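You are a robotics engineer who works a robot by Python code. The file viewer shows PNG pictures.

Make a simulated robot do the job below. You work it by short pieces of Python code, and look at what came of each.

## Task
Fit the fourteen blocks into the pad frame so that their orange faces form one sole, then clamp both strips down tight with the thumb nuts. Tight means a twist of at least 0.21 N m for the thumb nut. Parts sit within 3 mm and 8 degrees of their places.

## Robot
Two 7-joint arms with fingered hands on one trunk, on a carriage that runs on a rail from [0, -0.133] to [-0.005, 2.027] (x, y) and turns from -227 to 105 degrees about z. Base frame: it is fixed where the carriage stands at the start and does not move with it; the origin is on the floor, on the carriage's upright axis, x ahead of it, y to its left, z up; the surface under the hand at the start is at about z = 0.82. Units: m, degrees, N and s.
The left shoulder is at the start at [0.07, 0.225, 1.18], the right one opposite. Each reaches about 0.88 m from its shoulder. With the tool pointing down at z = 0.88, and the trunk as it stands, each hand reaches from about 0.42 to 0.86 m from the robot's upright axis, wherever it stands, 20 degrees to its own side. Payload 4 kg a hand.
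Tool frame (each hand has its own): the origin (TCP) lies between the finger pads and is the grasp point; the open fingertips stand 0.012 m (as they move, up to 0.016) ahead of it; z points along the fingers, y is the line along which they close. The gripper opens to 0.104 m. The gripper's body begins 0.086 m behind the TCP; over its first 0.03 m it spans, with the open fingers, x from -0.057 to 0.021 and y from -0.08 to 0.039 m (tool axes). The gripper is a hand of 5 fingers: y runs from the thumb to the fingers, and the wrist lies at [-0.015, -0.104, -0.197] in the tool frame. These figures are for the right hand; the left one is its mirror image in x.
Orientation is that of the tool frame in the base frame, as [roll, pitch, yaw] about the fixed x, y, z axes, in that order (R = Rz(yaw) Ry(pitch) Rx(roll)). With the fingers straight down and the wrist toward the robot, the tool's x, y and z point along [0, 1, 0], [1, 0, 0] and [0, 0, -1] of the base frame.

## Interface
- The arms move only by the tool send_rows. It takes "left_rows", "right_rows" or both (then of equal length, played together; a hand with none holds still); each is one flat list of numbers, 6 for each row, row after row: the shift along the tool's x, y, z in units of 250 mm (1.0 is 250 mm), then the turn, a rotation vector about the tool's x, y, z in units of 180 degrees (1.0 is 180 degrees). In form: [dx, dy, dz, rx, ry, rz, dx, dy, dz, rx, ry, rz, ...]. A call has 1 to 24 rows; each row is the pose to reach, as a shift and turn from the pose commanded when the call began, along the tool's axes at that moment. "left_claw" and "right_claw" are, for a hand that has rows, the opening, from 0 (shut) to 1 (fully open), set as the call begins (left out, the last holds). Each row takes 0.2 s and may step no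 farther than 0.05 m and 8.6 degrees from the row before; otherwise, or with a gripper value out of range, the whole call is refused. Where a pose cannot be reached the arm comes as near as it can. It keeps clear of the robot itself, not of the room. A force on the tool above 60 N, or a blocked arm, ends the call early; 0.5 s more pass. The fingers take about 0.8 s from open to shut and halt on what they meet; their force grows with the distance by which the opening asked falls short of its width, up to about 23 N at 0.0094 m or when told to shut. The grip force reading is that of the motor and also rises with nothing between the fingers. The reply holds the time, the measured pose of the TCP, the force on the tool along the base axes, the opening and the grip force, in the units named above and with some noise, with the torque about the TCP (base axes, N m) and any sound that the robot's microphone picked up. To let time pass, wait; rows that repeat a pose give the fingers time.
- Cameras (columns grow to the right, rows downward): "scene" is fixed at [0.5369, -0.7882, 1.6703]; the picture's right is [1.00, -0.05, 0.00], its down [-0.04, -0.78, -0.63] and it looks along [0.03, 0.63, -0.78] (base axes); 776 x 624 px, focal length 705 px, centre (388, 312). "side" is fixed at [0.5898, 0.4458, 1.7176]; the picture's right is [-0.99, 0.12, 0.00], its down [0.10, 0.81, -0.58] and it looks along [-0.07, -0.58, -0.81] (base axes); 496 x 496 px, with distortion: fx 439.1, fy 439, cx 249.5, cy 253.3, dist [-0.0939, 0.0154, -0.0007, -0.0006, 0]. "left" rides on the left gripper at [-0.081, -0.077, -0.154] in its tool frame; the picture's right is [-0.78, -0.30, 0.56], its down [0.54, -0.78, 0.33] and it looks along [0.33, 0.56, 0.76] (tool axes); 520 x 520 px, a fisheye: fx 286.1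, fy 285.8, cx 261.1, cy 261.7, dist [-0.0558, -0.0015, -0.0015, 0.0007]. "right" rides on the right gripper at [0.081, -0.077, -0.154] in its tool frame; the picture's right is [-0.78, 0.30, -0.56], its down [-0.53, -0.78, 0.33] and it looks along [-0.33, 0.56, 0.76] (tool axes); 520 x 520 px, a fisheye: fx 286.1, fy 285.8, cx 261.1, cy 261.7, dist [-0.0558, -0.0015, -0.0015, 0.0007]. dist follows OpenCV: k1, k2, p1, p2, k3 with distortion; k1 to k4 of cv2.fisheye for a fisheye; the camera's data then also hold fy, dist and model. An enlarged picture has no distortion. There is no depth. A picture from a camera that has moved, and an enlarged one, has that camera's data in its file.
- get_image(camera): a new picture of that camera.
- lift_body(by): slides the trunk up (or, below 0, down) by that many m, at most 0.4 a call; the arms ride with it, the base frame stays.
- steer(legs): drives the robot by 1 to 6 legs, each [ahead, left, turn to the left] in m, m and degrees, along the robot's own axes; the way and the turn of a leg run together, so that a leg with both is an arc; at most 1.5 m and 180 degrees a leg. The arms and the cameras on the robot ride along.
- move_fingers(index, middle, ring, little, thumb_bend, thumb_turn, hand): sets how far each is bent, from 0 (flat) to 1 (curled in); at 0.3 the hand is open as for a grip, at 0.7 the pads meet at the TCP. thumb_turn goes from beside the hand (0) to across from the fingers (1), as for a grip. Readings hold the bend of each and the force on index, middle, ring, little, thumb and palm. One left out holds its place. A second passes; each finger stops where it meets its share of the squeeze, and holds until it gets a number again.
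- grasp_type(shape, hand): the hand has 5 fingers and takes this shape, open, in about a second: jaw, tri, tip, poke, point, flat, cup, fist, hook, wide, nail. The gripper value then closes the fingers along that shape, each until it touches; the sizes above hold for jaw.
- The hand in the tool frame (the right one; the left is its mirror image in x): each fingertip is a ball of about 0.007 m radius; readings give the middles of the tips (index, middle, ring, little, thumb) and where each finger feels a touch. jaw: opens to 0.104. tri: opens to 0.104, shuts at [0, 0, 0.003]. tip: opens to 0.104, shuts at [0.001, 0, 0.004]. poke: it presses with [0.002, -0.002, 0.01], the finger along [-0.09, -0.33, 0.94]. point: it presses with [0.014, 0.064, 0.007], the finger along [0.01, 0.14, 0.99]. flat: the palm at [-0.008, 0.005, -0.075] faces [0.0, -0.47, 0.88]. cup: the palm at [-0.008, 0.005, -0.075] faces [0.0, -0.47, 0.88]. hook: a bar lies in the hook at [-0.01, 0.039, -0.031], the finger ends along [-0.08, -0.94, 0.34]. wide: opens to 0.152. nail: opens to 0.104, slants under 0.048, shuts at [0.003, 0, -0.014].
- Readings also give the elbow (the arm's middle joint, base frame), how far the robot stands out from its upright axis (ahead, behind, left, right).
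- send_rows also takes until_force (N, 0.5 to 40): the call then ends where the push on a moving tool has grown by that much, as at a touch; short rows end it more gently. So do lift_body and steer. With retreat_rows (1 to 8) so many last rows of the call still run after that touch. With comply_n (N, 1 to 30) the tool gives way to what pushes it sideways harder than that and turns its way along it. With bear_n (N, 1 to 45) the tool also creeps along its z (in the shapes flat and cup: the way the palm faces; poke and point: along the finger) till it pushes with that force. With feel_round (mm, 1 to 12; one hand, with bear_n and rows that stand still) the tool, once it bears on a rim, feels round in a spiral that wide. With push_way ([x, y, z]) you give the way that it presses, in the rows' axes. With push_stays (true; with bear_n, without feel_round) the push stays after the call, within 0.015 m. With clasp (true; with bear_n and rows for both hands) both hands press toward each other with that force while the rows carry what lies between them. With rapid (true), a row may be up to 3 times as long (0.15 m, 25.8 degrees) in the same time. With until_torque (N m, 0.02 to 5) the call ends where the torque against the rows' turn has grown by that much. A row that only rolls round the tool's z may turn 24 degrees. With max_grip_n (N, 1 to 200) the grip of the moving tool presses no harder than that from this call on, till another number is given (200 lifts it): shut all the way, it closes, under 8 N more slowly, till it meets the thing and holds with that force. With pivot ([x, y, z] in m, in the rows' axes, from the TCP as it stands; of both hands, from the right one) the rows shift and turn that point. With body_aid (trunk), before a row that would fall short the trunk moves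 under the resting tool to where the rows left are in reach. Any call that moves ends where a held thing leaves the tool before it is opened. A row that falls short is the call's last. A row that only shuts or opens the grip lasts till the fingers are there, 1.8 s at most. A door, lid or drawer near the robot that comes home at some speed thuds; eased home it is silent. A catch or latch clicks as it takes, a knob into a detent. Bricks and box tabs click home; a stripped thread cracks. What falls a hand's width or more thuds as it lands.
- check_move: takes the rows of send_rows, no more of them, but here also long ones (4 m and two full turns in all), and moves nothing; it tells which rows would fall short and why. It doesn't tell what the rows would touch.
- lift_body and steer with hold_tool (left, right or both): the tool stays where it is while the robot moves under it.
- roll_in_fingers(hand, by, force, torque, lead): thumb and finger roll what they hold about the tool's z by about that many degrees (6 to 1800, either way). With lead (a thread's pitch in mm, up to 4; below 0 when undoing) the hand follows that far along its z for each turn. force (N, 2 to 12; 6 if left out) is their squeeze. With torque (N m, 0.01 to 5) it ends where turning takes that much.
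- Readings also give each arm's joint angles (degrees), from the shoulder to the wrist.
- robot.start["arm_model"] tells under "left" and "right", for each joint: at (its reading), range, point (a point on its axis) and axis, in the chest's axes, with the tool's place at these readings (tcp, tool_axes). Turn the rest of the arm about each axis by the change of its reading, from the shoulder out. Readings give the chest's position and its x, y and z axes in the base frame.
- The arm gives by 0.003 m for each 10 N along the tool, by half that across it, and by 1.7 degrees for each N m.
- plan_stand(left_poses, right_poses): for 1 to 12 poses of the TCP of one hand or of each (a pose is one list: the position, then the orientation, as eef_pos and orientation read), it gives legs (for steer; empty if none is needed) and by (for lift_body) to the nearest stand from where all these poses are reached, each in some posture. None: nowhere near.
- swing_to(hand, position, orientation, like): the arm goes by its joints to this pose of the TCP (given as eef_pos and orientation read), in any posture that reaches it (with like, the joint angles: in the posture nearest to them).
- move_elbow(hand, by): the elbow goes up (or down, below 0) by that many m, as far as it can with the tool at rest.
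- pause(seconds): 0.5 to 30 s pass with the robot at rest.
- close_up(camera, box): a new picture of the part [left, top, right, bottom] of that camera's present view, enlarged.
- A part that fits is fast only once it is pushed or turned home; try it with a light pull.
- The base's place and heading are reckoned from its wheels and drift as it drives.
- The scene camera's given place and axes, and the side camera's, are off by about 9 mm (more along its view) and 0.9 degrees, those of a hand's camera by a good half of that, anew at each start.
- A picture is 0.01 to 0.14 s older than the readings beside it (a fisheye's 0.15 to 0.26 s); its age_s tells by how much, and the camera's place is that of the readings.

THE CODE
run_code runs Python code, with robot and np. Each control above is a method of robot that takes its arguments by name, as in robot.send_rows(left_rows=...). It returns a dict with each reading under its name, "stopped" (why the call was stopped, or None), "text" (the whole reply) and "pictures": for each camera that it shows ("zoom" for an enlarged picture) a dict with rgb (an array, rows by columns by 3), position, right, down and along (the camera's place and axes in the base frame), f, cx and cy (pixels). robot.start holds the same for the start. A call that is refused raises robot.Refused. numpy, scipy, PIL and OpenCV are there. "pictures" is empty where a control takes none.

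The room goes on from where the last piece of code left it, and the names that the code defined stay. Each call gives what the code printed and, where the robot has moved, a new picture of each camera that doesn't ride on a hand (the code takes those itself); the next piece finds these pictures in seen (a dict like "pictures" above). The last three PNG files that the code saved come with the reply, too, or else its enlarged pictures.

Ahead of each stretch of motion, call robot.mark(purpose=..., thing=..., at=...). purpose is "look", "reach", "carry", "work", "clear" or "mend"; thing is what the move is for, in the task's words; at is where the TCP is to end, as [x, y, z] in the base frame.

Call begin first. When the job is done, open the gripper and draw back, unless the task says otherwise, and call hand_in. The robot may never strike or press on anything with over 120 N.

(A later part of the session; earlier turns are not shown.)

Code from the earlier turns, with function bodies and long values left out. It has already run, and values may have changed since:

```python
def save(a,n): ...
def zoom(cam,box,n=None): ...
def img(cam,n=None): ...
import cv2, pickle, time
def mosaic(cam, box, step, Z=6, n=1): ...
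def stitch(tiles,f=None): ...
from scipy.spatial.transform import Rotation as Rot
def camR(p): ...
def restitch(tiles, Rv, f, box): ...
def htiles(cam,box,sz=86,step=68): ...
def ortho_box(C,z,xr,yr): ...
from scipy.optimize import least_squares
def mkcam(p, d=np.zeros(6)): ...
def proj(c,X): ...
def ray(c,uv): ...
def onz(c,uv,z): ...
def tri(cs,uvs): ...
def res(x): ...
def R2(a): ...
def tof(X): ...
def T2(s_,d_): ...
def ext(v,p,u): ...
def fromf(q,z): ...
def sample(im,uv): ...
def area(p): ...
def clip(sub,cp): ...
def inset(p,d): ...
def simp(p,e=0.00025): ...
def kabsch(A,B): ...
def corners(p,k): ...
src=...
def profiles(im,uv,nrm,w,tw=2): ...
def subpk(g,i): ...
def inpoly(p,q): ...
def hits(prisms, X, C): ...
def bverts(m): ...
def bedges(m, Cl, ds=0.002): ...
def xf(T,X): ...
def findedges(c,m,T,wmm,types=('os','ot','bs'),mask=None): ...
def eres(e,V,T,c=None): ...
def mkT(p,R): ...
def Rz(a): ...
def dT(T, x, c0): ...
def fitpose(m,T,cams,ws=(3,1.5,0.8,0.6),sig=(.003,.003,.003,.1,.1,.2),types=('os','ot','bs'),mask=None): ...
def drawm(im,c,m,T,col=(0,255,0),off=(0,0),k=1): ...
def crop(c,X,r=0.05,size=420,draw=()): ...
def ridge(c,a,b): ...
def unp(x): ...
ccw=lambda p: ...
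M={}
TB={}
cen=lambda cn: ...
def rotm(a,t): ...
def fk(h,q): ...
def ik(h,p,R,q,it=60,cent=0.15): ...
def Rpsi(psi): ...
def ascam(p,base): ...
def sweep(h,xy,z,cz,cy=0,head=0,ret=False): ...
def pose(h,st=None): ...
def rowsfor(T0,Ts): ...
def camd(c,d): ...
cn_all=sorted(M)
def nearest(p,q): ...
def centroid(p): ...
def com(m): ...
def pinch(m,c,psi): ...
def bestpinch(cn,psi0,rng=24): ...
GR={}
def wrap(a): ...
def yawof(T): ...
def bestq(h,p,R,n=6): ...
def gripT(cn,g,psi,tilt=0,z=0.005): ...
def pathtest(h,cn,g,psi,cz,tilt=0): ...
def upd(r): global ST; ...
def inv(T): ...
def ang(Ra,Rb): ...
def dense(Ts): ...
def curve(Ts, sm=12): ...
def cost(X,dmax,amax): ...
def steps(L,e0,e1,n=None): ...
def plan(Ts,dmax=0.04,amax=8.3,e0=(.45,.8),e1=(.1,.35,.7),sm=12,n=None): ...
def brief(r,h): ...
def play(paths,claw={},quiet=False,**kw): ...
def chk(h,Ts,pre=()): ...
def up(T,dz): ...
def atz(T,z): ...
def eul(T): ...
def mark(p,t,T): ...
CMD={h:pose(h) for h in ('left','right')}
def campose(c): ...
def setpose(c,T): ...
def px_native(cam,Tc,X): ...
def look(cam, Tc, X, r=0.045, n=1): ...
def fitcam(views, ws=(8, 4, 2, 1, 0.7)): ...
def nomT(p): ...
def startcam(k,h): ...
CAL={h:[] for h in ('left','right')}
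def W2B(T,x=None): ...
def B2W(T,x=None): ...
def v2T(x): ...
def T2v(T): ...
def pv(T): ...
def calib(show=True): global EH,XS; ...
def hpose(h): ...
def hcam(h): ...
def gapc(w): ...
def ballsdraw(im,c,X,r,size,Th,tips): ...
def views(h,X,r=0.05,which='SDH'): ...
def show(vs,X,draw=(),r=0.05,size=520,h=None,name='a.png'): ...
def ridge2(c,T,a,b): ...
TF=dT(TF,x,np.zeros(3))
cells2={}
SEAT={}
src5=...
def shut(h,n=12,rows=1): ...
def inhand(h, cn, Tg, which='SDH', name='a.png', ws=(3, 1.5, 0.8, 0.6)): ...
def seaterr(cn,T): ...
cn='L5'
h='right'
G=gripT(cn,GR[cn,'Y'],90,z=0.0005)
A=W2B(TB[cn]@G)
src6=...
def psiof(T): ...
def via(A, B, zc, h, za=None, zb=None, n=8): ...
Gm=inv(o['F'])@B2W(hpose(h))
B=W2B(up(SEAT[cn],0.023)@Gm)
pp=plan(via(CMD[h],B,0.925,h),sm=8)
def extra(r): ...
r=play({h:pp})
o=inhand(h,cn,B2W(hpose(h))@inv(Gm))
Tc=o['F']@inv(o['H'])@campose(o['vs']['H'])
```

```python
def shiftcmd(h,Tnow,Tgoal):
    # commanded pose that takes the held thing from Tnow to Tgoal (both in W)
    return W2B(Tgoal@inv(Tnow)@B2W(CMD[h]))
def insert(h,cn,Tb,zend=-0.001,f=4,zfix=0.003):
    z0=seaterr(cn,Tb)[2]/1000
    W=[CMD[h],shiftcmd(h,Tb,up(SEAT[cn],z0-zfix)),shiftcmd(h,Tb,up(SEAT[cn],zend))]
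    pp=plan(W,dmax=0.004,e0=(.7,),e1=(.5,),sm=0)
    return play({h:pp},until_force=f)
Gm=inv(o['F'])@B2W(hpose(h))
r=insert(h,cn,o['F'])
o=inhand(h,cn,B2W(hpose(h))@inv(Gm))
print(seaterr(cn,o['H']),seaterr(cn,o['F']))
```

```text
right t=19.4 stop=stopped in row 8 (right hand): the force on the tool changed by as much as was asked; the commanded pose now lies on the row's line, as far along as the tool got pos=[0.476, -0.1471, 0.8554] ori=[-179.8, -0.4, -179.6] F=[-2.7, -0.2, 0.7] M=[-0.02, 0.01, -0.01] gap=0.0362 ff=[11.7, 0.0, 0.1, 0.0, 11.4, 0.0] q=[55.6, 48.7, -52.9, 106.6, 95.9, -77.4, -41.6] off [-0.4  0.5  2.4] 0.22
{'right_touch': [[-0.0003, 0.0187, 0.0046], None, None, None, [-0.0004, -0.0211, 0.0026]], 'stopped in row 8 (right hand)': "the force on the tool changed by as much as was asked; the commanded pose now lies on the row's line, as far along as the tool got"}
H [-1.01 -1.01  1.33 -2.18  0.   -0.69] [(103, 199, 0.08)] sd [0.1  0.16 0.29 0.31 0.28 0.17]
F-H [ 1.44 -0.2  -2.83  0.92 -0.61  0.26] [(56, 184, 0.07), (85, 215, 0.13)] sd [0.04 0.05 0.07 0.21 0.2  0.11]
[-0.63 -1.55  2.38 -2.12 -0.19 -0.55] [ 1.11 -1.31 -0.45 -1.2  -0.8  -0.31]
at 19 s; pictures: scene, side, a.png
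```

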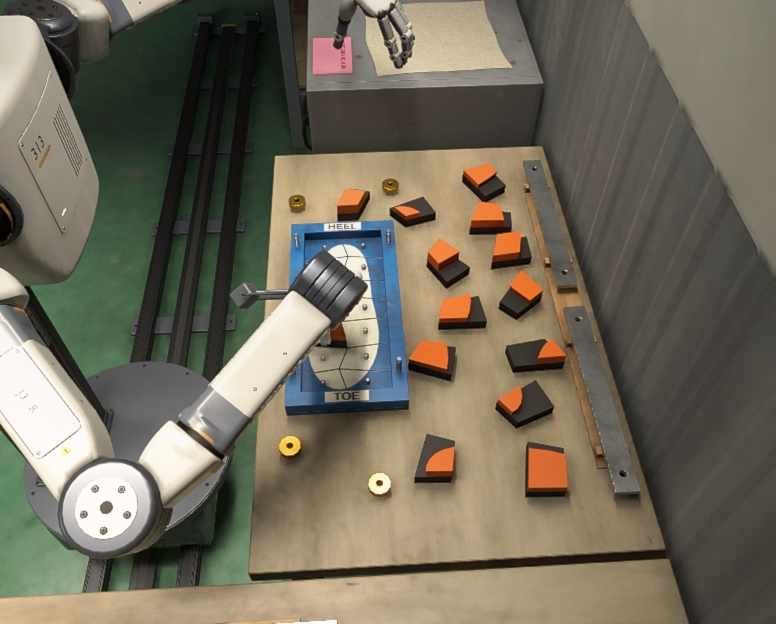

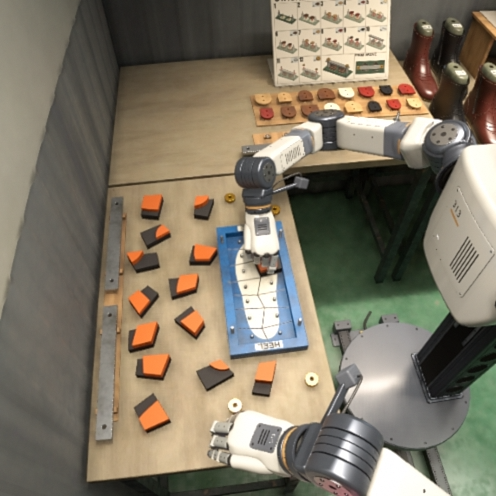

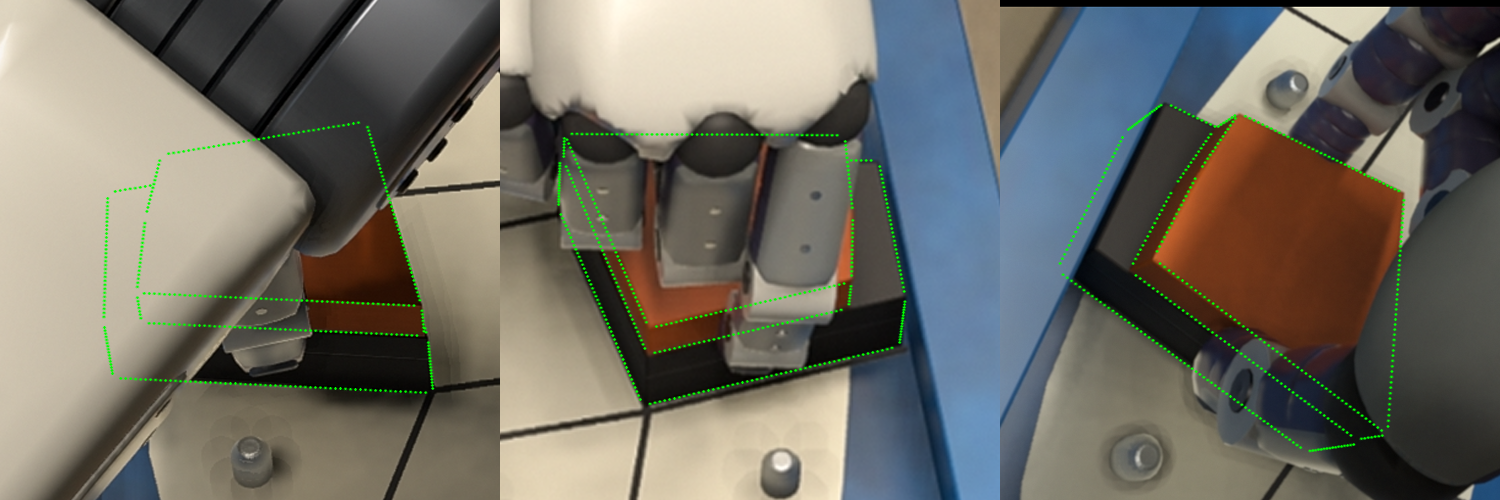

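```python
def release(h,thing,w,dz=0.035):
    T=up(CMD[h],dz); mark('clear',thing,T)
    return play({h:[CMD[h]]+plan([CMD[h],T],dmax=0.02,e0=(.4,.9),e1=(.5,))},claw={h:gapc(w)})
def seated(h,cn,name='a.png',which='SDH'):
    X=xf(SEAT[cn],cen(cn)); vs=views(h,X,0.05,which)
    T,inf=fitpose(M[cn],SEAT[cn],[vs[k] for k in vs if k!='H'],(3,1.5,0.7),sig=(.003,.003,.003,.03,.03,.05),types=('os','ot'))
    print('seat',cn,seaterr(cn,T),inf['info'],'sd',np.round(inf['sd']*([1000]*3+[57]*3),2))
    save(np.hstack([crop(c,X,0.05,400,[(M[cn],T)] if k!='H' else []) for k,c in vs.items()]),name); return T,vs
r=release(h,'block',0.060)
T,vs=seated(h,cn)
Tc,inf=fitcam([(vs['H'],M[cn],T)],(3,1.5,0.7)); print(np.round(inf['x']*([1000]*3+[57.3]*3),2),inf['info'])
print(pv(inv(CMD[h])@W2B(Tc)@inv(EH[h])))
```

```text
right t=21.4 stop=None pos=[0.4773, -0.1463, 0.8899] ori=[-179.8, -0.4, -179.6] F=[-0.4, -0.9, -0.4] M=[-0.02, -0.02, 0.02] gap=0.0609 ff=[0.1, 0.0, 0.0, 0.0, 0.0, 0.0] q=[59.1, 48.3, -51.3, 107.1, 98.1, -80.6, -38.9] off [ 1.3  0.8 -0.5] 0.0
seat L5 [ 0.76 -0.3  -0.19  0.29 -0.16 -0.34] [(72, 184, 0.09), (60, 212, 0.07)] sd [0.03 0.06 0.08 0.27 0.26 0.13]
[ 1.32  0.85 -4.61  1.56 -0.52 -0.01] [(135, 199, 0.11)]
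[-1.62  0.1   4.79 -1.55 -0.54 -0.  ]
at 21 s; pictures: scene, side, a.png
```

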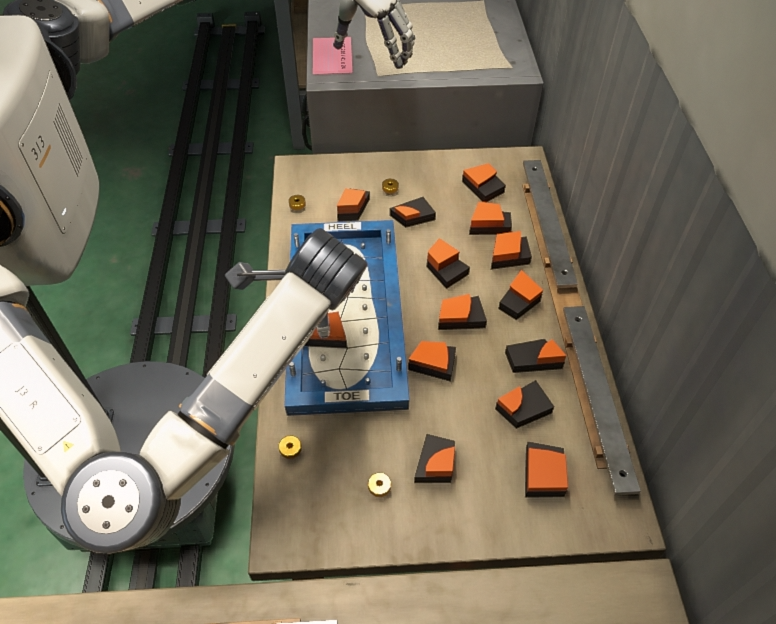

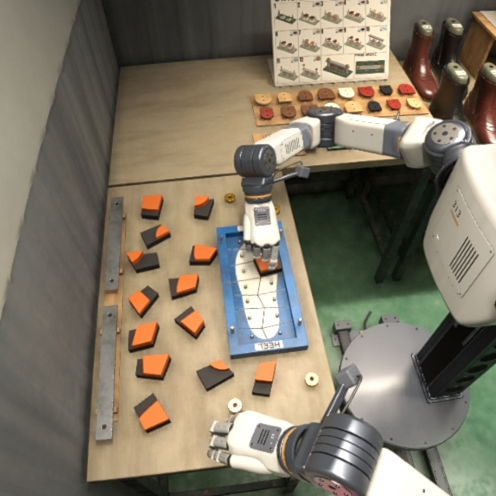

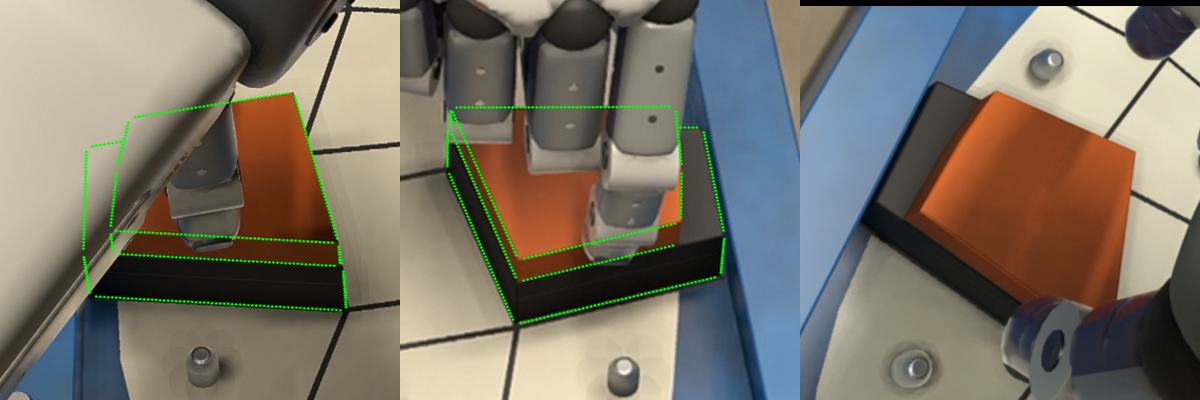

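```python
PL={'L5':T}
src7=r'''
WU=(-0.0635,0.06315); WV=(-0.154,0.1543)
def nbrs(cn):
    s,r=cn[0],int(cn[1]); return [k for k in (('R' if s=='L' else 'L')+str(r),s+str(r-1),s+str(r+1)) if k in M]
def quadF(cn,T): return xf(inv(TF)@T,np.c_[M[cn]['blk'],np.zeros(4)])[:,:2]
def clearances(cn,T):
    b=quadF(cn,T); c=ccw(cells2[cn]); out=[]
    for i in range(4):
        j=(i+1)%4; e=c[j]-c[i]; n=np.array([e[1],-e[0]])/np.linalg.norm(e); mid=(c[i]+c[j])/2+n*0.004
        k=[k for k in nbrs(cn) if inpoly(cells2[k],mid[None])[0]]
        if k:
            k=k[0]; q=quadF(k,PL.get(k,SEAT[k])); eq=np.roll(q,-1,0)-q; nq=np.c_[eq[:,1],-eq[:,0]]/np.linalg.norm(eq,axis=1)[:,None]; a=np.argmin(nq@n)
            d=(b[[i,j]]-q[a])@nq[a]; out.append((k,d))
        elif abs(n[0])>0.9: out.append(('w',(WU[1]-b[[i,j],0]) if n[0]>0 else b[[i,j],0]-WU[0]))
        else: out.append(('w',(WV[1]-b[[i,j],1]) if n[1]>0 else b[[i,j],1]-WV[0]))
    return out
def target(cn):
    c0=cen(cn)
    def f(x):
        T=dT(SEAT[cn],np.r_[x[:2],0,0,0,x[2]],c0); r=[np.exp(-(d*1000-(0 if k in PL or k=='w' else 0.5))/0.6) for k,d in clearances(cn,T)]
        return np.r_[np.concatenate(r),x[:2]*1000*0.9,x[2]*20]
    s=least_squares(f,np.zeros(3),x_scale=[1e-4,1e-4,.01]); T=dT(SEAT[cn],np.r_[s.x[:2],0,0,0,s.x[2]],c0)
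    print('target',seaterr(cn,T),[(k,np.round(d*1000,1).tolist()) for k,d in clearances(cn,T)]); return T
SOFT=(.01,.06,.25,.6)
def reach(h,cn,G,w,zc=0.905,hover=0.0):
    A=W2B(TB[cn]@G); mark('reach','block',A)
    pp=plan(via(CMD[h],up(A,hover),zc,h,zb=A[2,3]+0.03),sm=7,e1=SOFT); c=chk(h,pp)
    if c!='every row is in reach': raise RuntimeError(c)
    r=play({h:pp},claw={h:gapc(w)})
    c=look(h,hcam(h),xf(TB[cn],cen(cn)),0.05)
    T,inf=fitpose(M[cn],TB[cn],[c],(3,1.5,0.8,0.6),sig=(.003,.003,.003,.002,.002,.05))
    Gn=inv(T)@B2W(hpose(h)); e=(Gn[:3,3]-G[:3,3]-[0,0,hover])
    print('grip error in block axes',np.round(e*1000,2),inf['info'],np.round(inf['x']*([1000]*3+[57.3]*3),2))
    return c,T,e
def hoverz(cn):
    return max([0.018]+[M[k]['h'] for k in nbrs(cn) if k in PL])+0.004
def carry(h,cn,G,zc=0.922,dry=False):
    TG[cn]=target(cn); B=W2B(up(TG[cn],hoverz(cn))@G); mark('carry','block',W2B(TG[cn]@G))
    zc=max(zc+G[2,3]-0.028,B[2,3]+0.02)
    pp=plan(via(CMD[h],B,zc,h),sm=7,e0=(.25,.6),e1=SOFT); c=chk(h,pp)
    if c!='every row is in reach': raise RuntimeError(c)
    if len(pp)>24:
        k=max(2,len(pp)-24); r=play({h:pp[:k]},quiet=True)
        if r['stopped']: raise RuntimeError(r['stopped'])
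        pp=pp[k:]
    r=play({h:pp})
    if r['stopped']: raise RuntimeError(r['stopped'])
    o=inhand(h,cn,B2W(hpose(h))@inv(G)); print('H',seaterr(cn,o['H']),'F',seaterr(cn,o['F'])); return o
def insert(h,cn,Tb,zend=-0.001,f=4,zfix=0.003):
    z0=seaterr(cn,Tb)[2]/1000
    W=[CMD[h],shiftcmd(h,Tb,up(TG[cn],z0-zfix)),shiftcmd(h,Tb,up(TG[cn],zend))]
    pp=plan(W,dmax=0.004,e0=(.7,),e1=(.5,),sm=0); r=play({h:pp},until_force=f)
    if r['stopped']:
        # the commanded pose lies on the rows' line
        CMD[h]=atz(pp[-1],pose(h)[2,3]-0.0005) if pose(h)[2,3]<W[1][2,3] else pose(h)
    return r
'''
exec(src7); TG={}
def extra(r):
    return {k:r[k] for k in r if k not in robot.start and k!='pictures' and 'allow a turn' not in k and 'mean force' not in k and not k.startswith('stopped')}
cn='R5'; g=GR[cn,'Y']; G=gripT(cn,g,-84,z=0.0005)
c,T,e=reach(h,cn,G,g['w']+0.0125)
if np.abs(e).max()<0.0025:
    shut(h,12); o=carry(h,cn,G)
```

```text
right t=25.2 stop=None pos=[0.7588, -0.3882, 0.8485] ori=[179.9, 0.1, 80.9] F=[-0.3, -1.0, -0.6] M=[-0.01, 0.02, -0.03] gap=0.0609 ff=[0.0, 0.1, 0.1, 0.0, 0.1, 0.1] q=[69.1, 37.2, -53.8, 53.2, 50.6, -62.5, 20.1] off [-1.4 -1.5  0.2] 0.12
grip error in block axes [-2.44 -0.99 -0.09] [(151, 217, 0.03)] [-1.01  1.88  0.21  0.06  0.11  0.  ]
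right t=26.7 stop=None pos=[0.7587, -0.3884, 0.8483] ori=[179.9, 0.1, 80.9] F=[0.7, -0.2, 0.1] M=[-0.05, 0.02, 0.02] gap=0.0415 ff=[11.7, 0.0, 0.0, 0.0, 11.5, 0.1] q=[69.1, 37.2, -53.8, 53.1, 50.6, -62.5, 20.1] off [-1.5 -1.7  0. ] 0.12
{'right_touch': [[0.0007, 0.0218, 0.0034], None, None, None, [0.0004, -0.025, 0.0021]]}
target [-0.08  0.02  0.   -0.   -0.   -0.12] [('L5', [0.5, 0.7]), ('R6', [1.1, 0.9]), ('w', [0.5, 0.5]), ('R4', [0.9, 1.0])]
right t=30.3 stop=None pos=[0.534, -0.1455, 0.8884] ori=[179.8, 0.3, 5.9] F=[0.0, -1.4, -2.2] M=[0.0, -0.01, -0.03] gap=0.0405 ff=[11.5, 0.0, 0.0, 0.1, 11.7, 0.1] q=[102.7, 20.9, -109.1, 95.1, 85.5, -108.7, 154.3] off [ 1.  -0.2  0.5] 0.35
{'right_touch': [[-0.0002, 0.0218, 0.0042], None, None, None, [0.0, -0.0247, 0.0033]]}
H [ 1.76  0.96 -0.03 -0.21 -1.49  0.16] [(88, 217, 0.11)] sd [0.12 0.16 0.35 0.19 0.22 0.19]
F-H [ 1.11  0.81 -0.85 -0.25  2.77 -0.98] [(128, 200, 0.04), (89, 176, 0.08)] sd [0.03 0.03 0.04 0.14 0.1  0.07]
H [ 2.500e+00  7.800e-01  3.182e+01 -3.000e-01 -1.350e+00  2.000e-02] F [ 2.27  1.54 31.16 -0.56  1.43 -0.94]
at 30 s; pictures: scene, side, a.png
```

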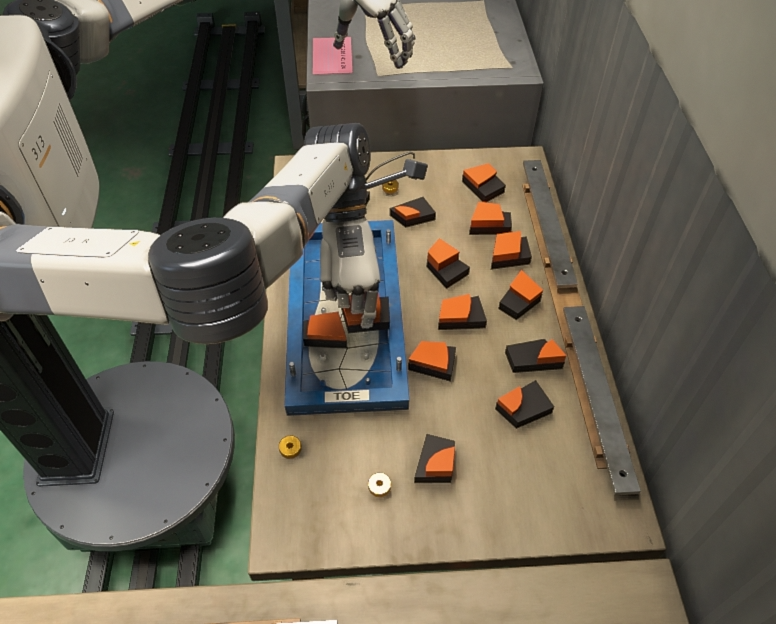

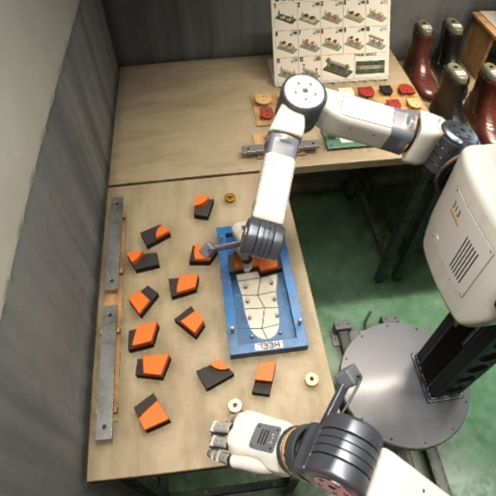

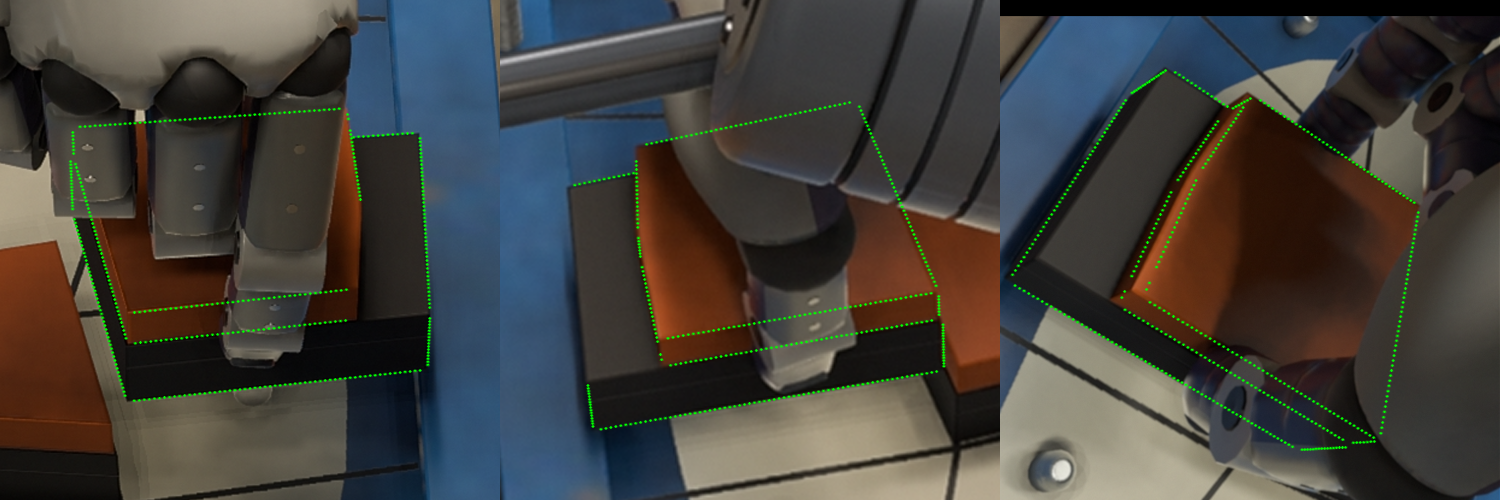

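```python
def inhand(h,cn,Tg,name='a.png',vs=None,ws=(4,2,1,0.6)):
    X=xf(Tg,cen(cn)); vs=vs or views(h,X,0.05); m=M[cn]; c0=cen(cn); out={'vs':vs}
    def multi(cams,T0,sig,ws):
        best=None
        for d in ([0,0],[2,0],[-2,0],[0,2],[0,-2]):
            T,i=fitpose(m,mkT(np.r_[d,0]/1000,np.eye(3))@T0,cams,ws,sig=sig)
            sc_=sum(np.sum(np.exp(-(eres(e,bverts(m),T)/0.15)**2)) for e in i['es'] if e)
            if best is None or sc_>best[0]: best=(sc_,T,i)
        return best
    sF,out['F'],iF=multi([vs['S'],vs['D']],Tg,(.003,.003,.002,.03,.03,.04),ws)
    out['sdF']=iF['sd']; out['nF']=[i[0] if i else 0 for i in iF['info']]
    sH,out['H'],iH=multi([vs['H']],out['F'],(.002,.002,.001,.01,.01,.02),ws[1:])
    print('F',seaterr(cn,out['F']),iF['info'],'sd',np.round(iF['sd']*([1000]*3+[57]*3),2))
    print('H',seaterr(cn,out['H']),iH['info'])
    save(np.hstack([crop(c,X,0.05,400,[(m,out['H' if k=='H' else 'F'])]) for k,c in vs.items()]),name)
    out['cmd']=CMD[h].copy(); out['meas']=pose(h); out['Tc']=out['F']@inv(out['H'])@campose(vs['H'])
    return out
np.set_printoptions(suppress=True,linewidth=170)
o=inhand(h,cn,o['F'],vs=o['vs']); OBS=[(h,o['cmd'],o['meas'],o['Tc'])]
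Gm=inv(o['F'])@B2W(hpose(h))
off_=mkT([0.0006,0,0],np.eye(3))
W=[CMD[h],shiftcmd(h,o['F'],off_@up(TG[cn],0.030)),shiftcmd(h,o['F'],off_@up(TG[cn],0.021))]
r=play({h:plan(W,dmax=0.004,e0=(.7,),e1=(.05,.4),sm=0)},until_force=3)
o2=inhand(h,cn,B2W(hpose(h))@inv(Gm)); OBS.append((h,o2['cmd'],o2['meas'],o2['Tc']))
for a in (o,o2): print('true-cmd',np.round((W2B(a['F']@Gm)[:3,3]-a['cmd'][:3,3])*1000,2),'meas-cmd',np.round((a['meas']-a['cmd'])[:3,3]*1000,2))
```

```text
F [ 2.25  1.46 31.2  -0.84  1.48 -0.94] [(128, 200, 0.03), (89, 176, 0.08)] sd [0.03 0.03 0.04 0.13 0.09 0.07]
H [ 2.55  0.89 31.81 -0.45  1.5  -1.39] [(76, 214, 0.05)]
right t=31.7 stop=None pos=[0.5311, -0.1486, 0.8771] ori=[-179.3, -1.6, 6.6] F=[0.7, 0.6, -1.3] M=[0.01, -0.02, -0.01] gap=0.0415 ff=[11.4, 0.0, 0.0, 0.1, 11.5, 0.0] q=[107.4, 20.1, -116.7, 97.8, 88.3, -100.7, 156.6] off [ 0.5 -1.4 -0.3] 0.16
{'right_touch': [[-0.0009, 0.0218, 0.0042], None, None, None, [-0.0006, -0.0252, 0.0029]]}
F [-0.07  0.04 21.07  0.67  0.73  0.75] [(123, 200, 0.03), (87, 166, 0.05)] sd [0.03 0.03 0.04 0.13 0.1  0.07]
H [ 1.28 -0.63 21.5   0.78  1.01  0.69] [(69, 214, 0.05)]
true-cmd [ 0.5  -0.11  0.27] meas-cmd [ 0.99 -0.22  0.55]
true-cmd [ 0.3  -0.5   0.39] meas-cmd [ 0.54 -1.39 -0.35]
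at 32 s; pictures: scene, side, a.png
```

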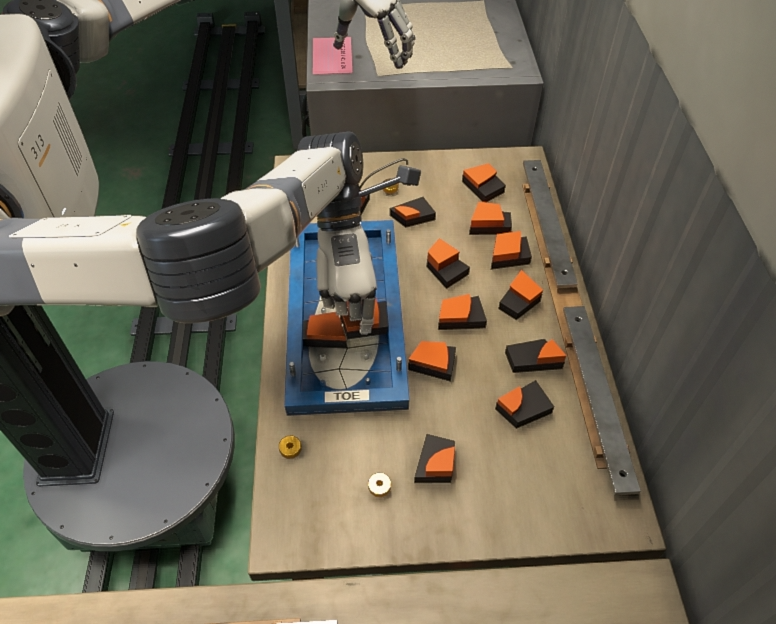

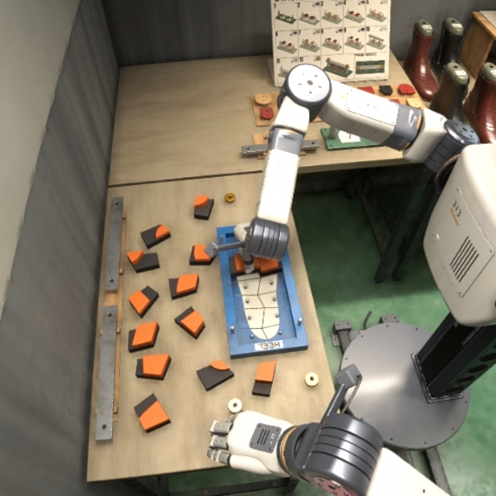

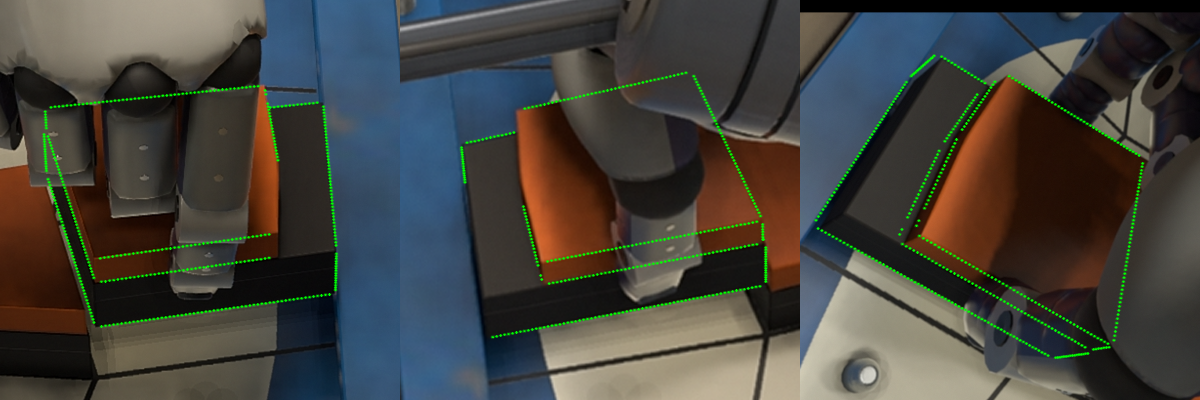

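```python
ca,cb=o['vs']['H'],o2['vs']['H']; print([(c['f'],c['cx'],c['cy']) for c in (ca,cb)])
def gam(im,g=0.6): return (255*(im/255.)**g).astype(np.uint8)
k=ca['f']/cb['f']; wb=cv2.warpAffine(cb['rgb'],np.array([[k,0,ca['cx']-k*cb['cx']],[0,k,ca['cy']-k*cb['cy']]]),(520,520))
mix=np.dstack([gam(ca['rgb'])[...,0],gam(wb)[...,0],gam(wb)[...,0]])
def drawe(c,m,T,w=1.0,k=1.5):
    im=cv2.resize(gam(c['rgb']),None,fx=k,fy=k,interpolation=cv2.INTER_CUBIC); e=findedges(c,m,T,w); drawm(im,c,m,T,(0,255,0),(-0.5+0.5/k,)*2,k)
    for q,y in zip(e['q'],e['Y']): cv2.circle(im,tuple(int(v) for v in (q+0.5)*k),2,{'os':(0,0,255),'ot':(255,255,255),'bs':(255,0,255)}[y],-1)
    return im
save(np.hstack([cv2.resize(mix,None,fx=1.5,fy=1.5),drawe(cb,M[cn],o2['H'])]),'a.png')
X=xf(o2['F'],cen(cn)); ims=[]
for k_ in 'SD':
    c=o2['vs'][k_]; u=proj(c,X); kk=1.5 if k_=='S' else 2.2; im=drawe(c,M[cn],o2['F'],1.0,kk); u=(u*kk).astype(int); ims.append(im[max(0,u[1]-300):u[1]+300,max(0,u[0]-350):u[0]+350])
hh=min(i.shape[0] for i in ims); save(np.hstack([i[:hh] for i in ims]),'b.png')
```

```text
[(1033.6, 324.4, 62.1), (1030.7, 336.7, 62.5)]
at 32 s; pictures: a.png, b.png
```

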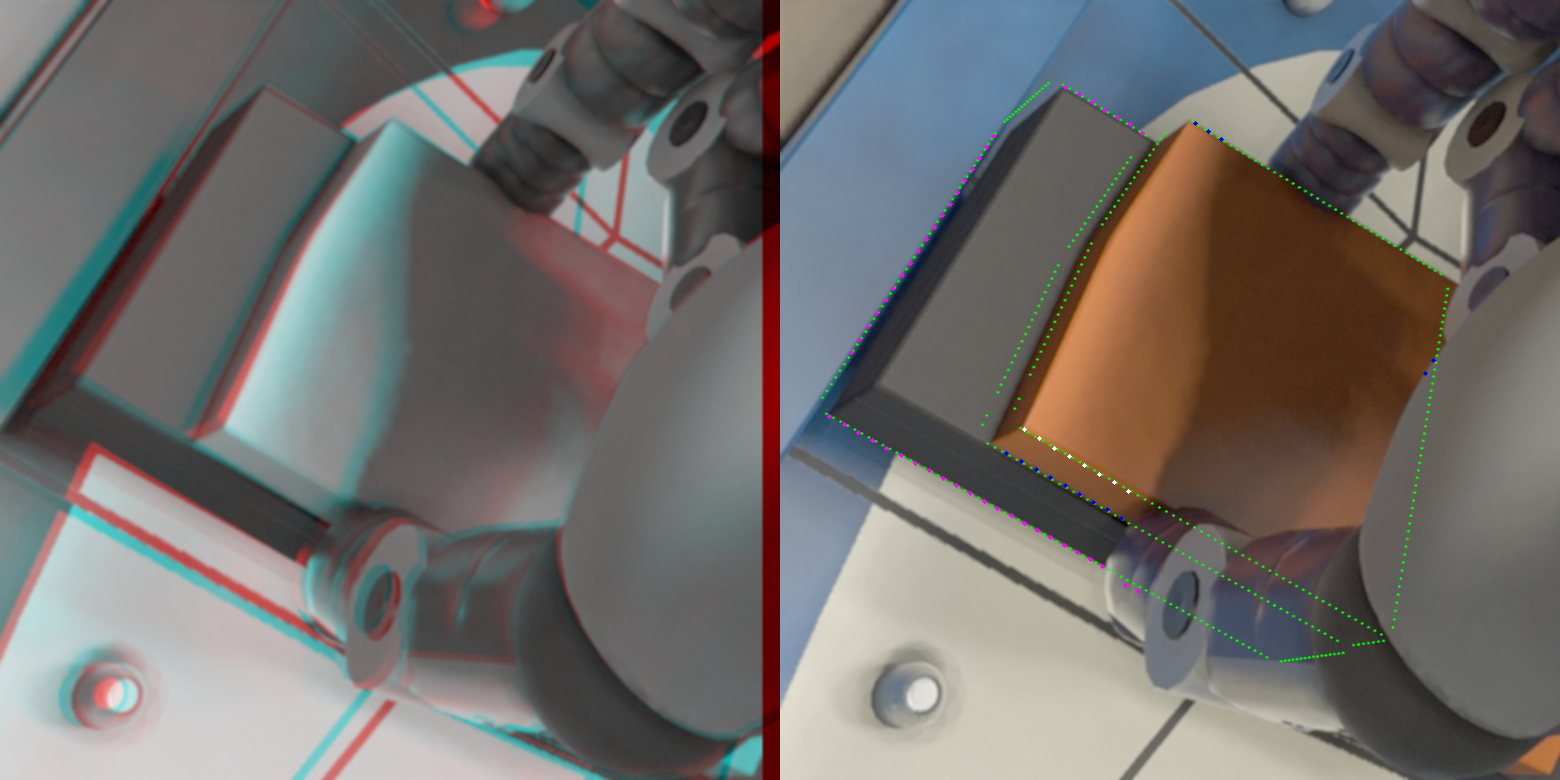

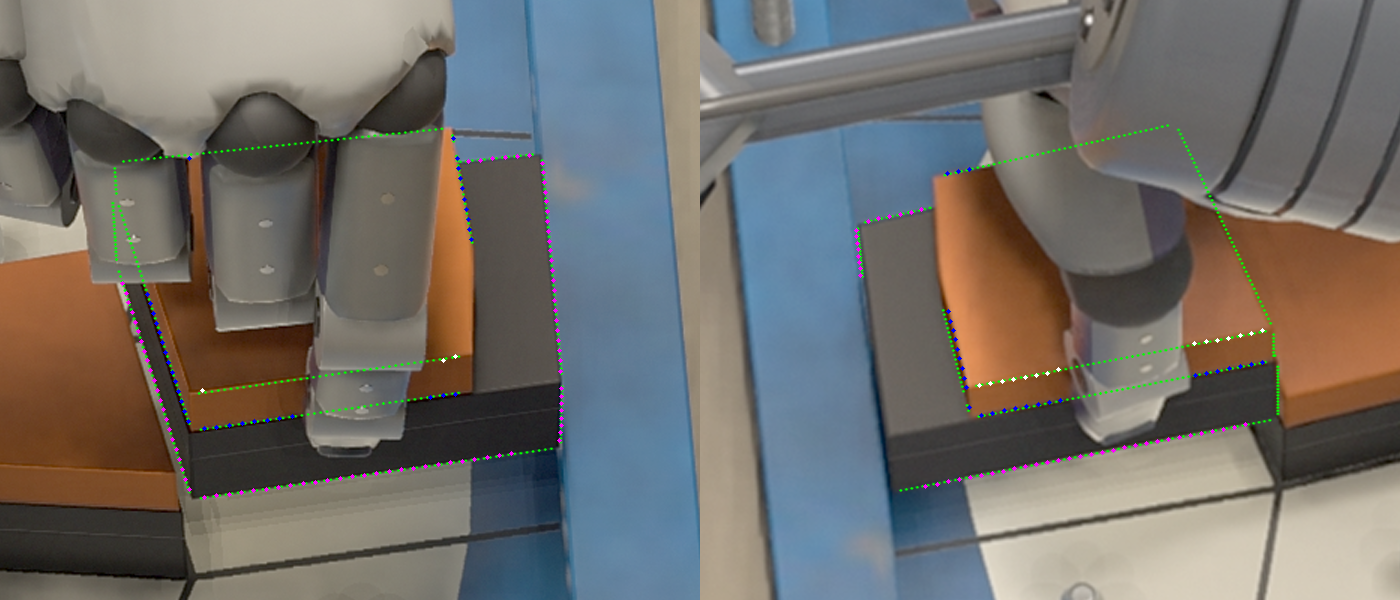

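```python
src=src.replace("o=(p[:,0]-p[:,1])/(p.sum(1)+30); iso=(o>0.2)&(p[:,0]>50)","o=(p[:,0]-p[:,1])/(p.sum(1)+10); iso=(o>0.2)&(p[:,0]>22)&(p[:,2]<0.5*p[:,0])")
src=src.replace("g=-np.gradient(p[:,0]-p[:,1]); thr=1.2/bl","g=-np.gradient(p[:,0]-p[:,1]); thr=0.6/bl")
src=src.replace("g=np.abs(np.gradient(p[:,0])); thr=1.0/bl","g=np.abs(np.gradient(p[:,0])); thr=0.8/bl")
src=src.replace("np.ptp(p[i-pad])<22 and","np.ptp(p[i-pad])<22 and p[i-pad,2]-p[i-pad,0]<6 and")
exec(src)
o2=inhand(h,cn,o2['F'],vs=o2['vs']); OBS[-1]=(h,o2['cmd'],o2['meas'],o2['Tc'])
r=insert(h,cn,o2['F'],zfix=0.002)
```

```text
F [-0.07  0.01 21.08  0.55  0.81  0.77] [(145, 223, 0.04), (91, 166, 0.07)] sd [0.03 0.03 0.04 0.12 0.1  0.07]
H [-0.35 -0.82 21.52  0.73  0.63  0.9 ] [(117, 214, 0.07)]
right t=33.4 stop=None pos=[0.53, -0.1483, 0.8558] ori=[179.8, -2.2, 5.8] F=[-1.5, 0.4, 1.3] M=[-0.03, 0.01, 0.0] gap=0.0415 ff=[11.4, 0.0, 0.0, 0.1, 11.4, 0.1] q=[105.1, 19.2, -117.8, 97.3, 86.3, -99.9, 158.9] off [-0.1 -1.4  0.6] 0.24
{'right_touch': [[-0.0003, 0.0218, 0.0035], None, None, None, [-0.0014, -0.0248, 0.0032]]}
at 33 s; pictures: scene, side, a.png
```

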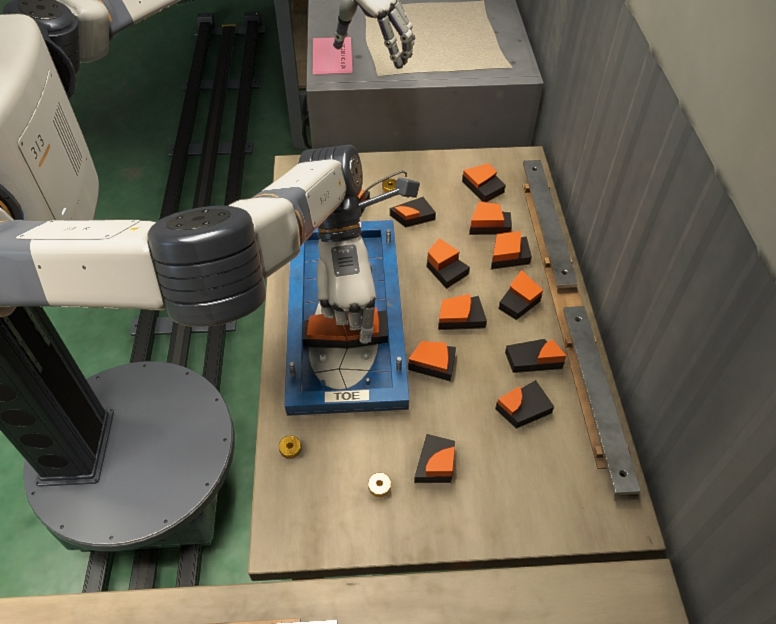

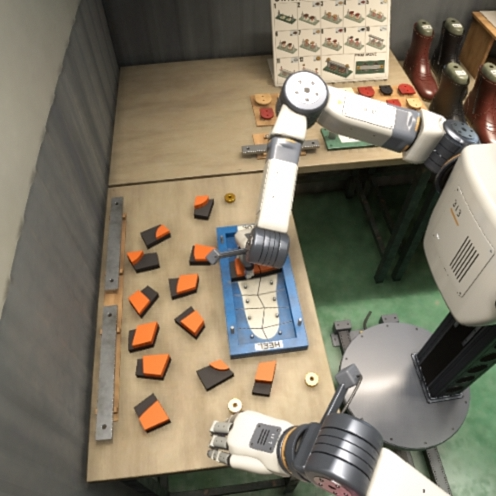

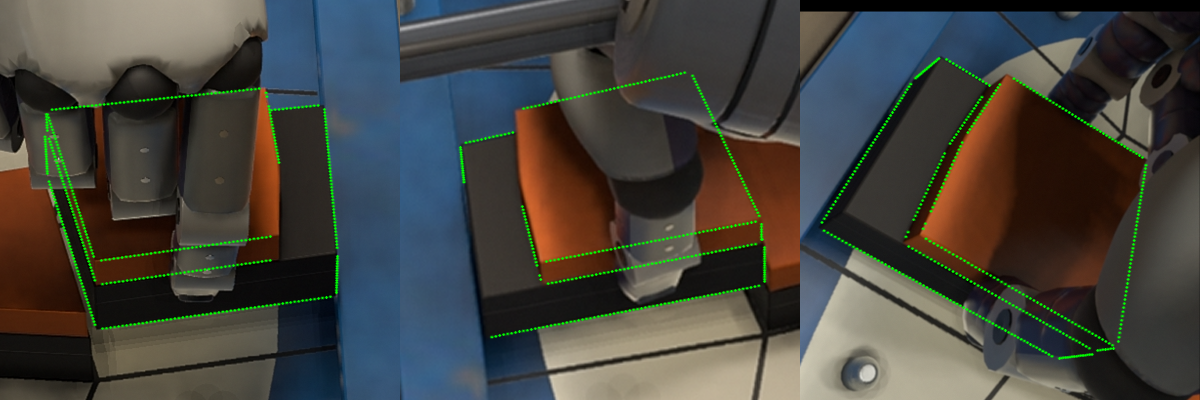

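```python
r=release(h,'block',0.058)
PL[cn],vs=seated(h,cn)
CAL[h].append((o2['cmd']@v2T(T2v(inv(o2['cmd'])@o2['meas'])*.5),o2['Tc'],None,1.0)); calib(5)
for k in ('R7','L7','L1','R1'):
    m=M[k]; print(k,'com',np.round(com(m)*1000,1),'org',np.round(m['org']*1000).tolist())
    for psi in range(-30,150,10):
        n=np.array([-np.sin(np.radians(psi)),np.cos(np.radians(psi))]); b=None
        for o_ in np.arange(-0.016,0.0161,0.001):
            g=pinch(m,centroid(m['org'])+n*o_,psi)
            if g is None or g['edge']<0.005: continue
            g['cost']=(max(g['ang'])/18)**2+(g['off']/0.005)**2
            if b is None or g['cost']<b['cost']: b=g
        if b and b['cost']<6: print('  ',psi,'w %.0f'%(b['w']*1000),np.round(b['ang']),'off %.1f edge %.1f'%(b['off']*1000,b['edge']*1000),'pick',round(wrap(psi+yawof(TB[k]))),np.round(np.array(b['balls'])*1000).tolist()); GR[k,psi]=b
```

```text
right t=35.3 stop=None pos=[0.5285, -0.1475, 0.8905] ori=[180.0, -2.2, 6.0] F=[0.5, 0.3, -0.1] M=[-0.03, -0.01, -0.01] gap=0.059 ff=[0.0, 0.0, 0.0, 0.1, 0.0, 0.1] q=[108.2, 20.2, -115.5, 98.3, 88.7, -102.8, 157.5] off [-1.6 -0.6  0.3] 0.17
seat R5 [-0.02 -0.58 -0.18  0.02  0.09 -0.17] [(61, 200, 0.05), (66, 166, 0.05)] sd [0.05 0.04 0.05 0.18 0.18 0.11]
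sim [-0.27  2.18  1.17 -0.04 -0.03 -0.25  0.14] sd [0.41 0.39 1.6  0.04 0.04 0.08 0.12]
right [ 1.27  2.03 -7.36 -0.31  0.09 -0.07]
left [ 1.03  1.15 16.36  0.1   0.4  -0.09]
('right', array([-0.22,  0.34,  0.07, -0.04, -0.05, -0.02]))
('right', array([ 0.23,  0.21,  0.39,  0.03,  0.1 , -0.11]))
('right', array([-0.41, -0.33,  0.09,  0.07,  0.12,  0.05]))
('right', array([ 0.25, -0.16, -1.09,  0.08, -0.04, -0.01]))
('right', array([ 0.14, -0.31,  0.2 , -0.13, -0.15,  0.11]))
R7 com [  24.8 -129.6] org [[-0.0, -139.0], [2.0, -138.0], [10.0, -135.0], [15.0, -131.0], [22.0, -125.0], [31.0, -113.0], [-9.0, -108.0]]
   -20 w 29 [27. 36.] off 0.5 edge 6.6 pick 169 [[26.0, -131.0], [-14.0, -116.0]]
   -10 w 27 [26. 26.] off 1.7 edge 12.2 pick 179 [[28.0, -129.0], [-13.0, -121.0]]
   0 w 25 [36. 16.] off 1.6 edge 13.7 pick -171 [[28.0, -128.0], [-11.0, -128.0]]
   90 w 19 [ 7. 37.] off 5.4 edge 12.6 pick -81 [[19.0, -104.0], [19.0, -137.0]]
   100 w 13 [17. 33.] off 0.4 edge 11.3 pick -71 [[21.0, -104.0], [25.0, -131.0]]
   110 w 16 [27. 23.] off 0.4 edge 17.1 pick -61 [[15.0, -104.0], [25.0, -132.0]]
   120 w 18 [37. 13.] off 0.1 edge 16.6 pick -51 [[10.0, -103.0], [26.0, -131.0]]
L7 com [ -30.  -130.5] org [[-45.0, -112.0], [-44.0, -115.0], [-38.0, -125.0], [-36.0, -127.0], [-33.0, -130.0], [-30.0, -133.0], [-27.0, -135.0], [-20.0, -139.0], [-15.0, -140.0], [-9.0, -141.0], [-2.0, -140.0], [-12.0, -108.0]]
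   -10 w 37 [27. 41.] off 4.2 edge 5.8 pick -119 [[3.0, -132.0], [-47.0, -123.0]]
   0 w 32 [17. 31.] off 1.8 edge 9.4 pick -109 [[2.0, -129.0], [-44.0, -129.0]]
   10 w 30 [ 7. 21.] off 4.3 edge 14.6 pick -99 [[-1.0, -121.0], [-44.0, -129.0]]
   20 w 27 [ 3. 21.] off 0.4 edge 15.2 pick -89 [[-1.0, -120.0], [-39.0, -134.0]]
   30 w 28 [13. 11.] off 0.7 edge 8.5 pick -79 [[-3.0, -114.0], [-39.0, -135.0]]
   40 w 27 [23. 10.] off 2.2 edge 5.6 pick -69 [[-3.0, -111.0], [-35.0, -138.0]]
   60 w 25 [38. 11.] off 4.1 edge 5.4 pick -49 [[-18.0, -101.0], [-38.0, -136.0]]
   70 w 26 [28. 18.] off 0.4 edge 7.4 pick -39 [[-20.0, -102.0], [-34.0, -139.0]]
   80 w 26 [18. 19.] off 2.1 edge 10.3 pick -29 [[-23.0, -102.0], [-30.0, -142.0]]
   90 w 25 [ 8. 29.] off 0.4 edge 16.7 pick -19 [[-30.0, -103.0], [-30.0, -142.0]]
   100 w 30 [ 2. 22.] off 6.5 edge 15.7 pick -9 [[-28.0, -103.0], [-21.0, -146.0]]
   110 w 31 [12. 32.] off 3.2 edge 10.0 pick 1 [[-36.0, -104.0], [-21.0, -146.0]]
   120 w 35 [22. 38.] off 4.7 edge 6.6 pick 11 [[-40.0, -104.0], [-15.0, -147.0]]
L1 com [-29.5 129.7] org [[-2.0, 141.0], [-10.0, 140.0], [-17.0, 135.0], [-20.0, 133.0], [-26.0, 125.0], [-31.0, 114.0], [-32.0, 110.0], [5.0, 114.0]]
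   -20 w 26 [35. 21.] off 6.0 edge 5.4 pick -178 [[11.0, 121.0], [-27.0, 135.0]]
   -10 w 30 [25. 21.] off 1.2 edge 5.4 pick -168 [[11.0, 121.0], [-32.0, 129.0]]
   0 w 28 [15. 24.] off 2.3 edge 11.6 pick -158 [[9.0, 127.0], [-33.0, 127.0]]
   10 w 27 [ 5. 34.] off 1.1 edge 8.0 pick -148 [[7.0, 135.0], [-33.0, 128.0]]
   100 w 15 [39.  3.] off 0.2 edge 6.5 pick -58 [[-30.0, 132.0], [-25.0, 103.0]]
   110 w 15 [29. 13.] off 0.0 edge 11.5 pick -48 [[-30.0, 132.0], [-20.0, 104.0]]
   120 w 17 [19. 23.] off 0.3 edge 16.3 pick -38 [[-31.0, 131.0], [-15.0, 105.0]]
   130 w 20 [ 9. 33.] off 0.1 edge 15.4 pick -28 [[-31.0, 131.0], [-9.0, 105.0]]
   140 w 24 [ 1. 43.] off 0.2 edge 7.7 pick -18 [[-31.0, 131.0], [-1.0, 106.0]]
R1 com [ 30.9 131.7] org [[32.0, 111.0], [32.0, 115.0], [26.0, 125.0], [18.0, 134.0], [9.0, 139.0], [2.0, 141.0], [0.0, 141.0], [7.0, 114.0]]
   -10 w 25 [37. 25.] off 4.6 edge 5.8 pick 14 [[34.0, 127.0], [-5.0, 133.0]]
   0 w 22 [27. 15.] off 4.0 edge 11.7 pick 24 [[33.0, 128.0], [-4.0, 128.0]]
   10 w 21 [17.  5.] off 4.1 edge 9.6 pick 34 [[33.0, 128.0], [-2.0, 122.0]]
   20 w 21 [21.  5.] off 2.1 edge 5.6 pick 44 [[32.0, 130.0], [-1.0, 118.0]]
   30 w 19 [12. 15.] off 3.9 edge 5.6 pick 54 [[28.0, 134.0], [-1.0, 118.0]]
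   40 w 18 [ 2. 25.] off 9.8 edge 5.6 pick 64 [[24.0, 139.0], [-1.0, 118.0]]
   50 w 16 [ 8. 33.] off 1.4 edge 5.2 pick 74 [[31.0, 130.0], [12.0, 107.0]]
   60 w 15 [18. 23.] off 0.2 edge 9.5 pick 84 [[30.0, 131.0], [16.0, 106.0]]
   70 w 13 [28. 13.] off 0.5 edge 10.4 pick 94 [[30.0, 131.0], [21.0, 106.0]]
   80 w 12 [38.  3.] off 0.4 edge 5.5 pick 104 [[30.0, 131.0], [26.0, 105.0]]
at 35 s; pictures: scene, side, a.png
```

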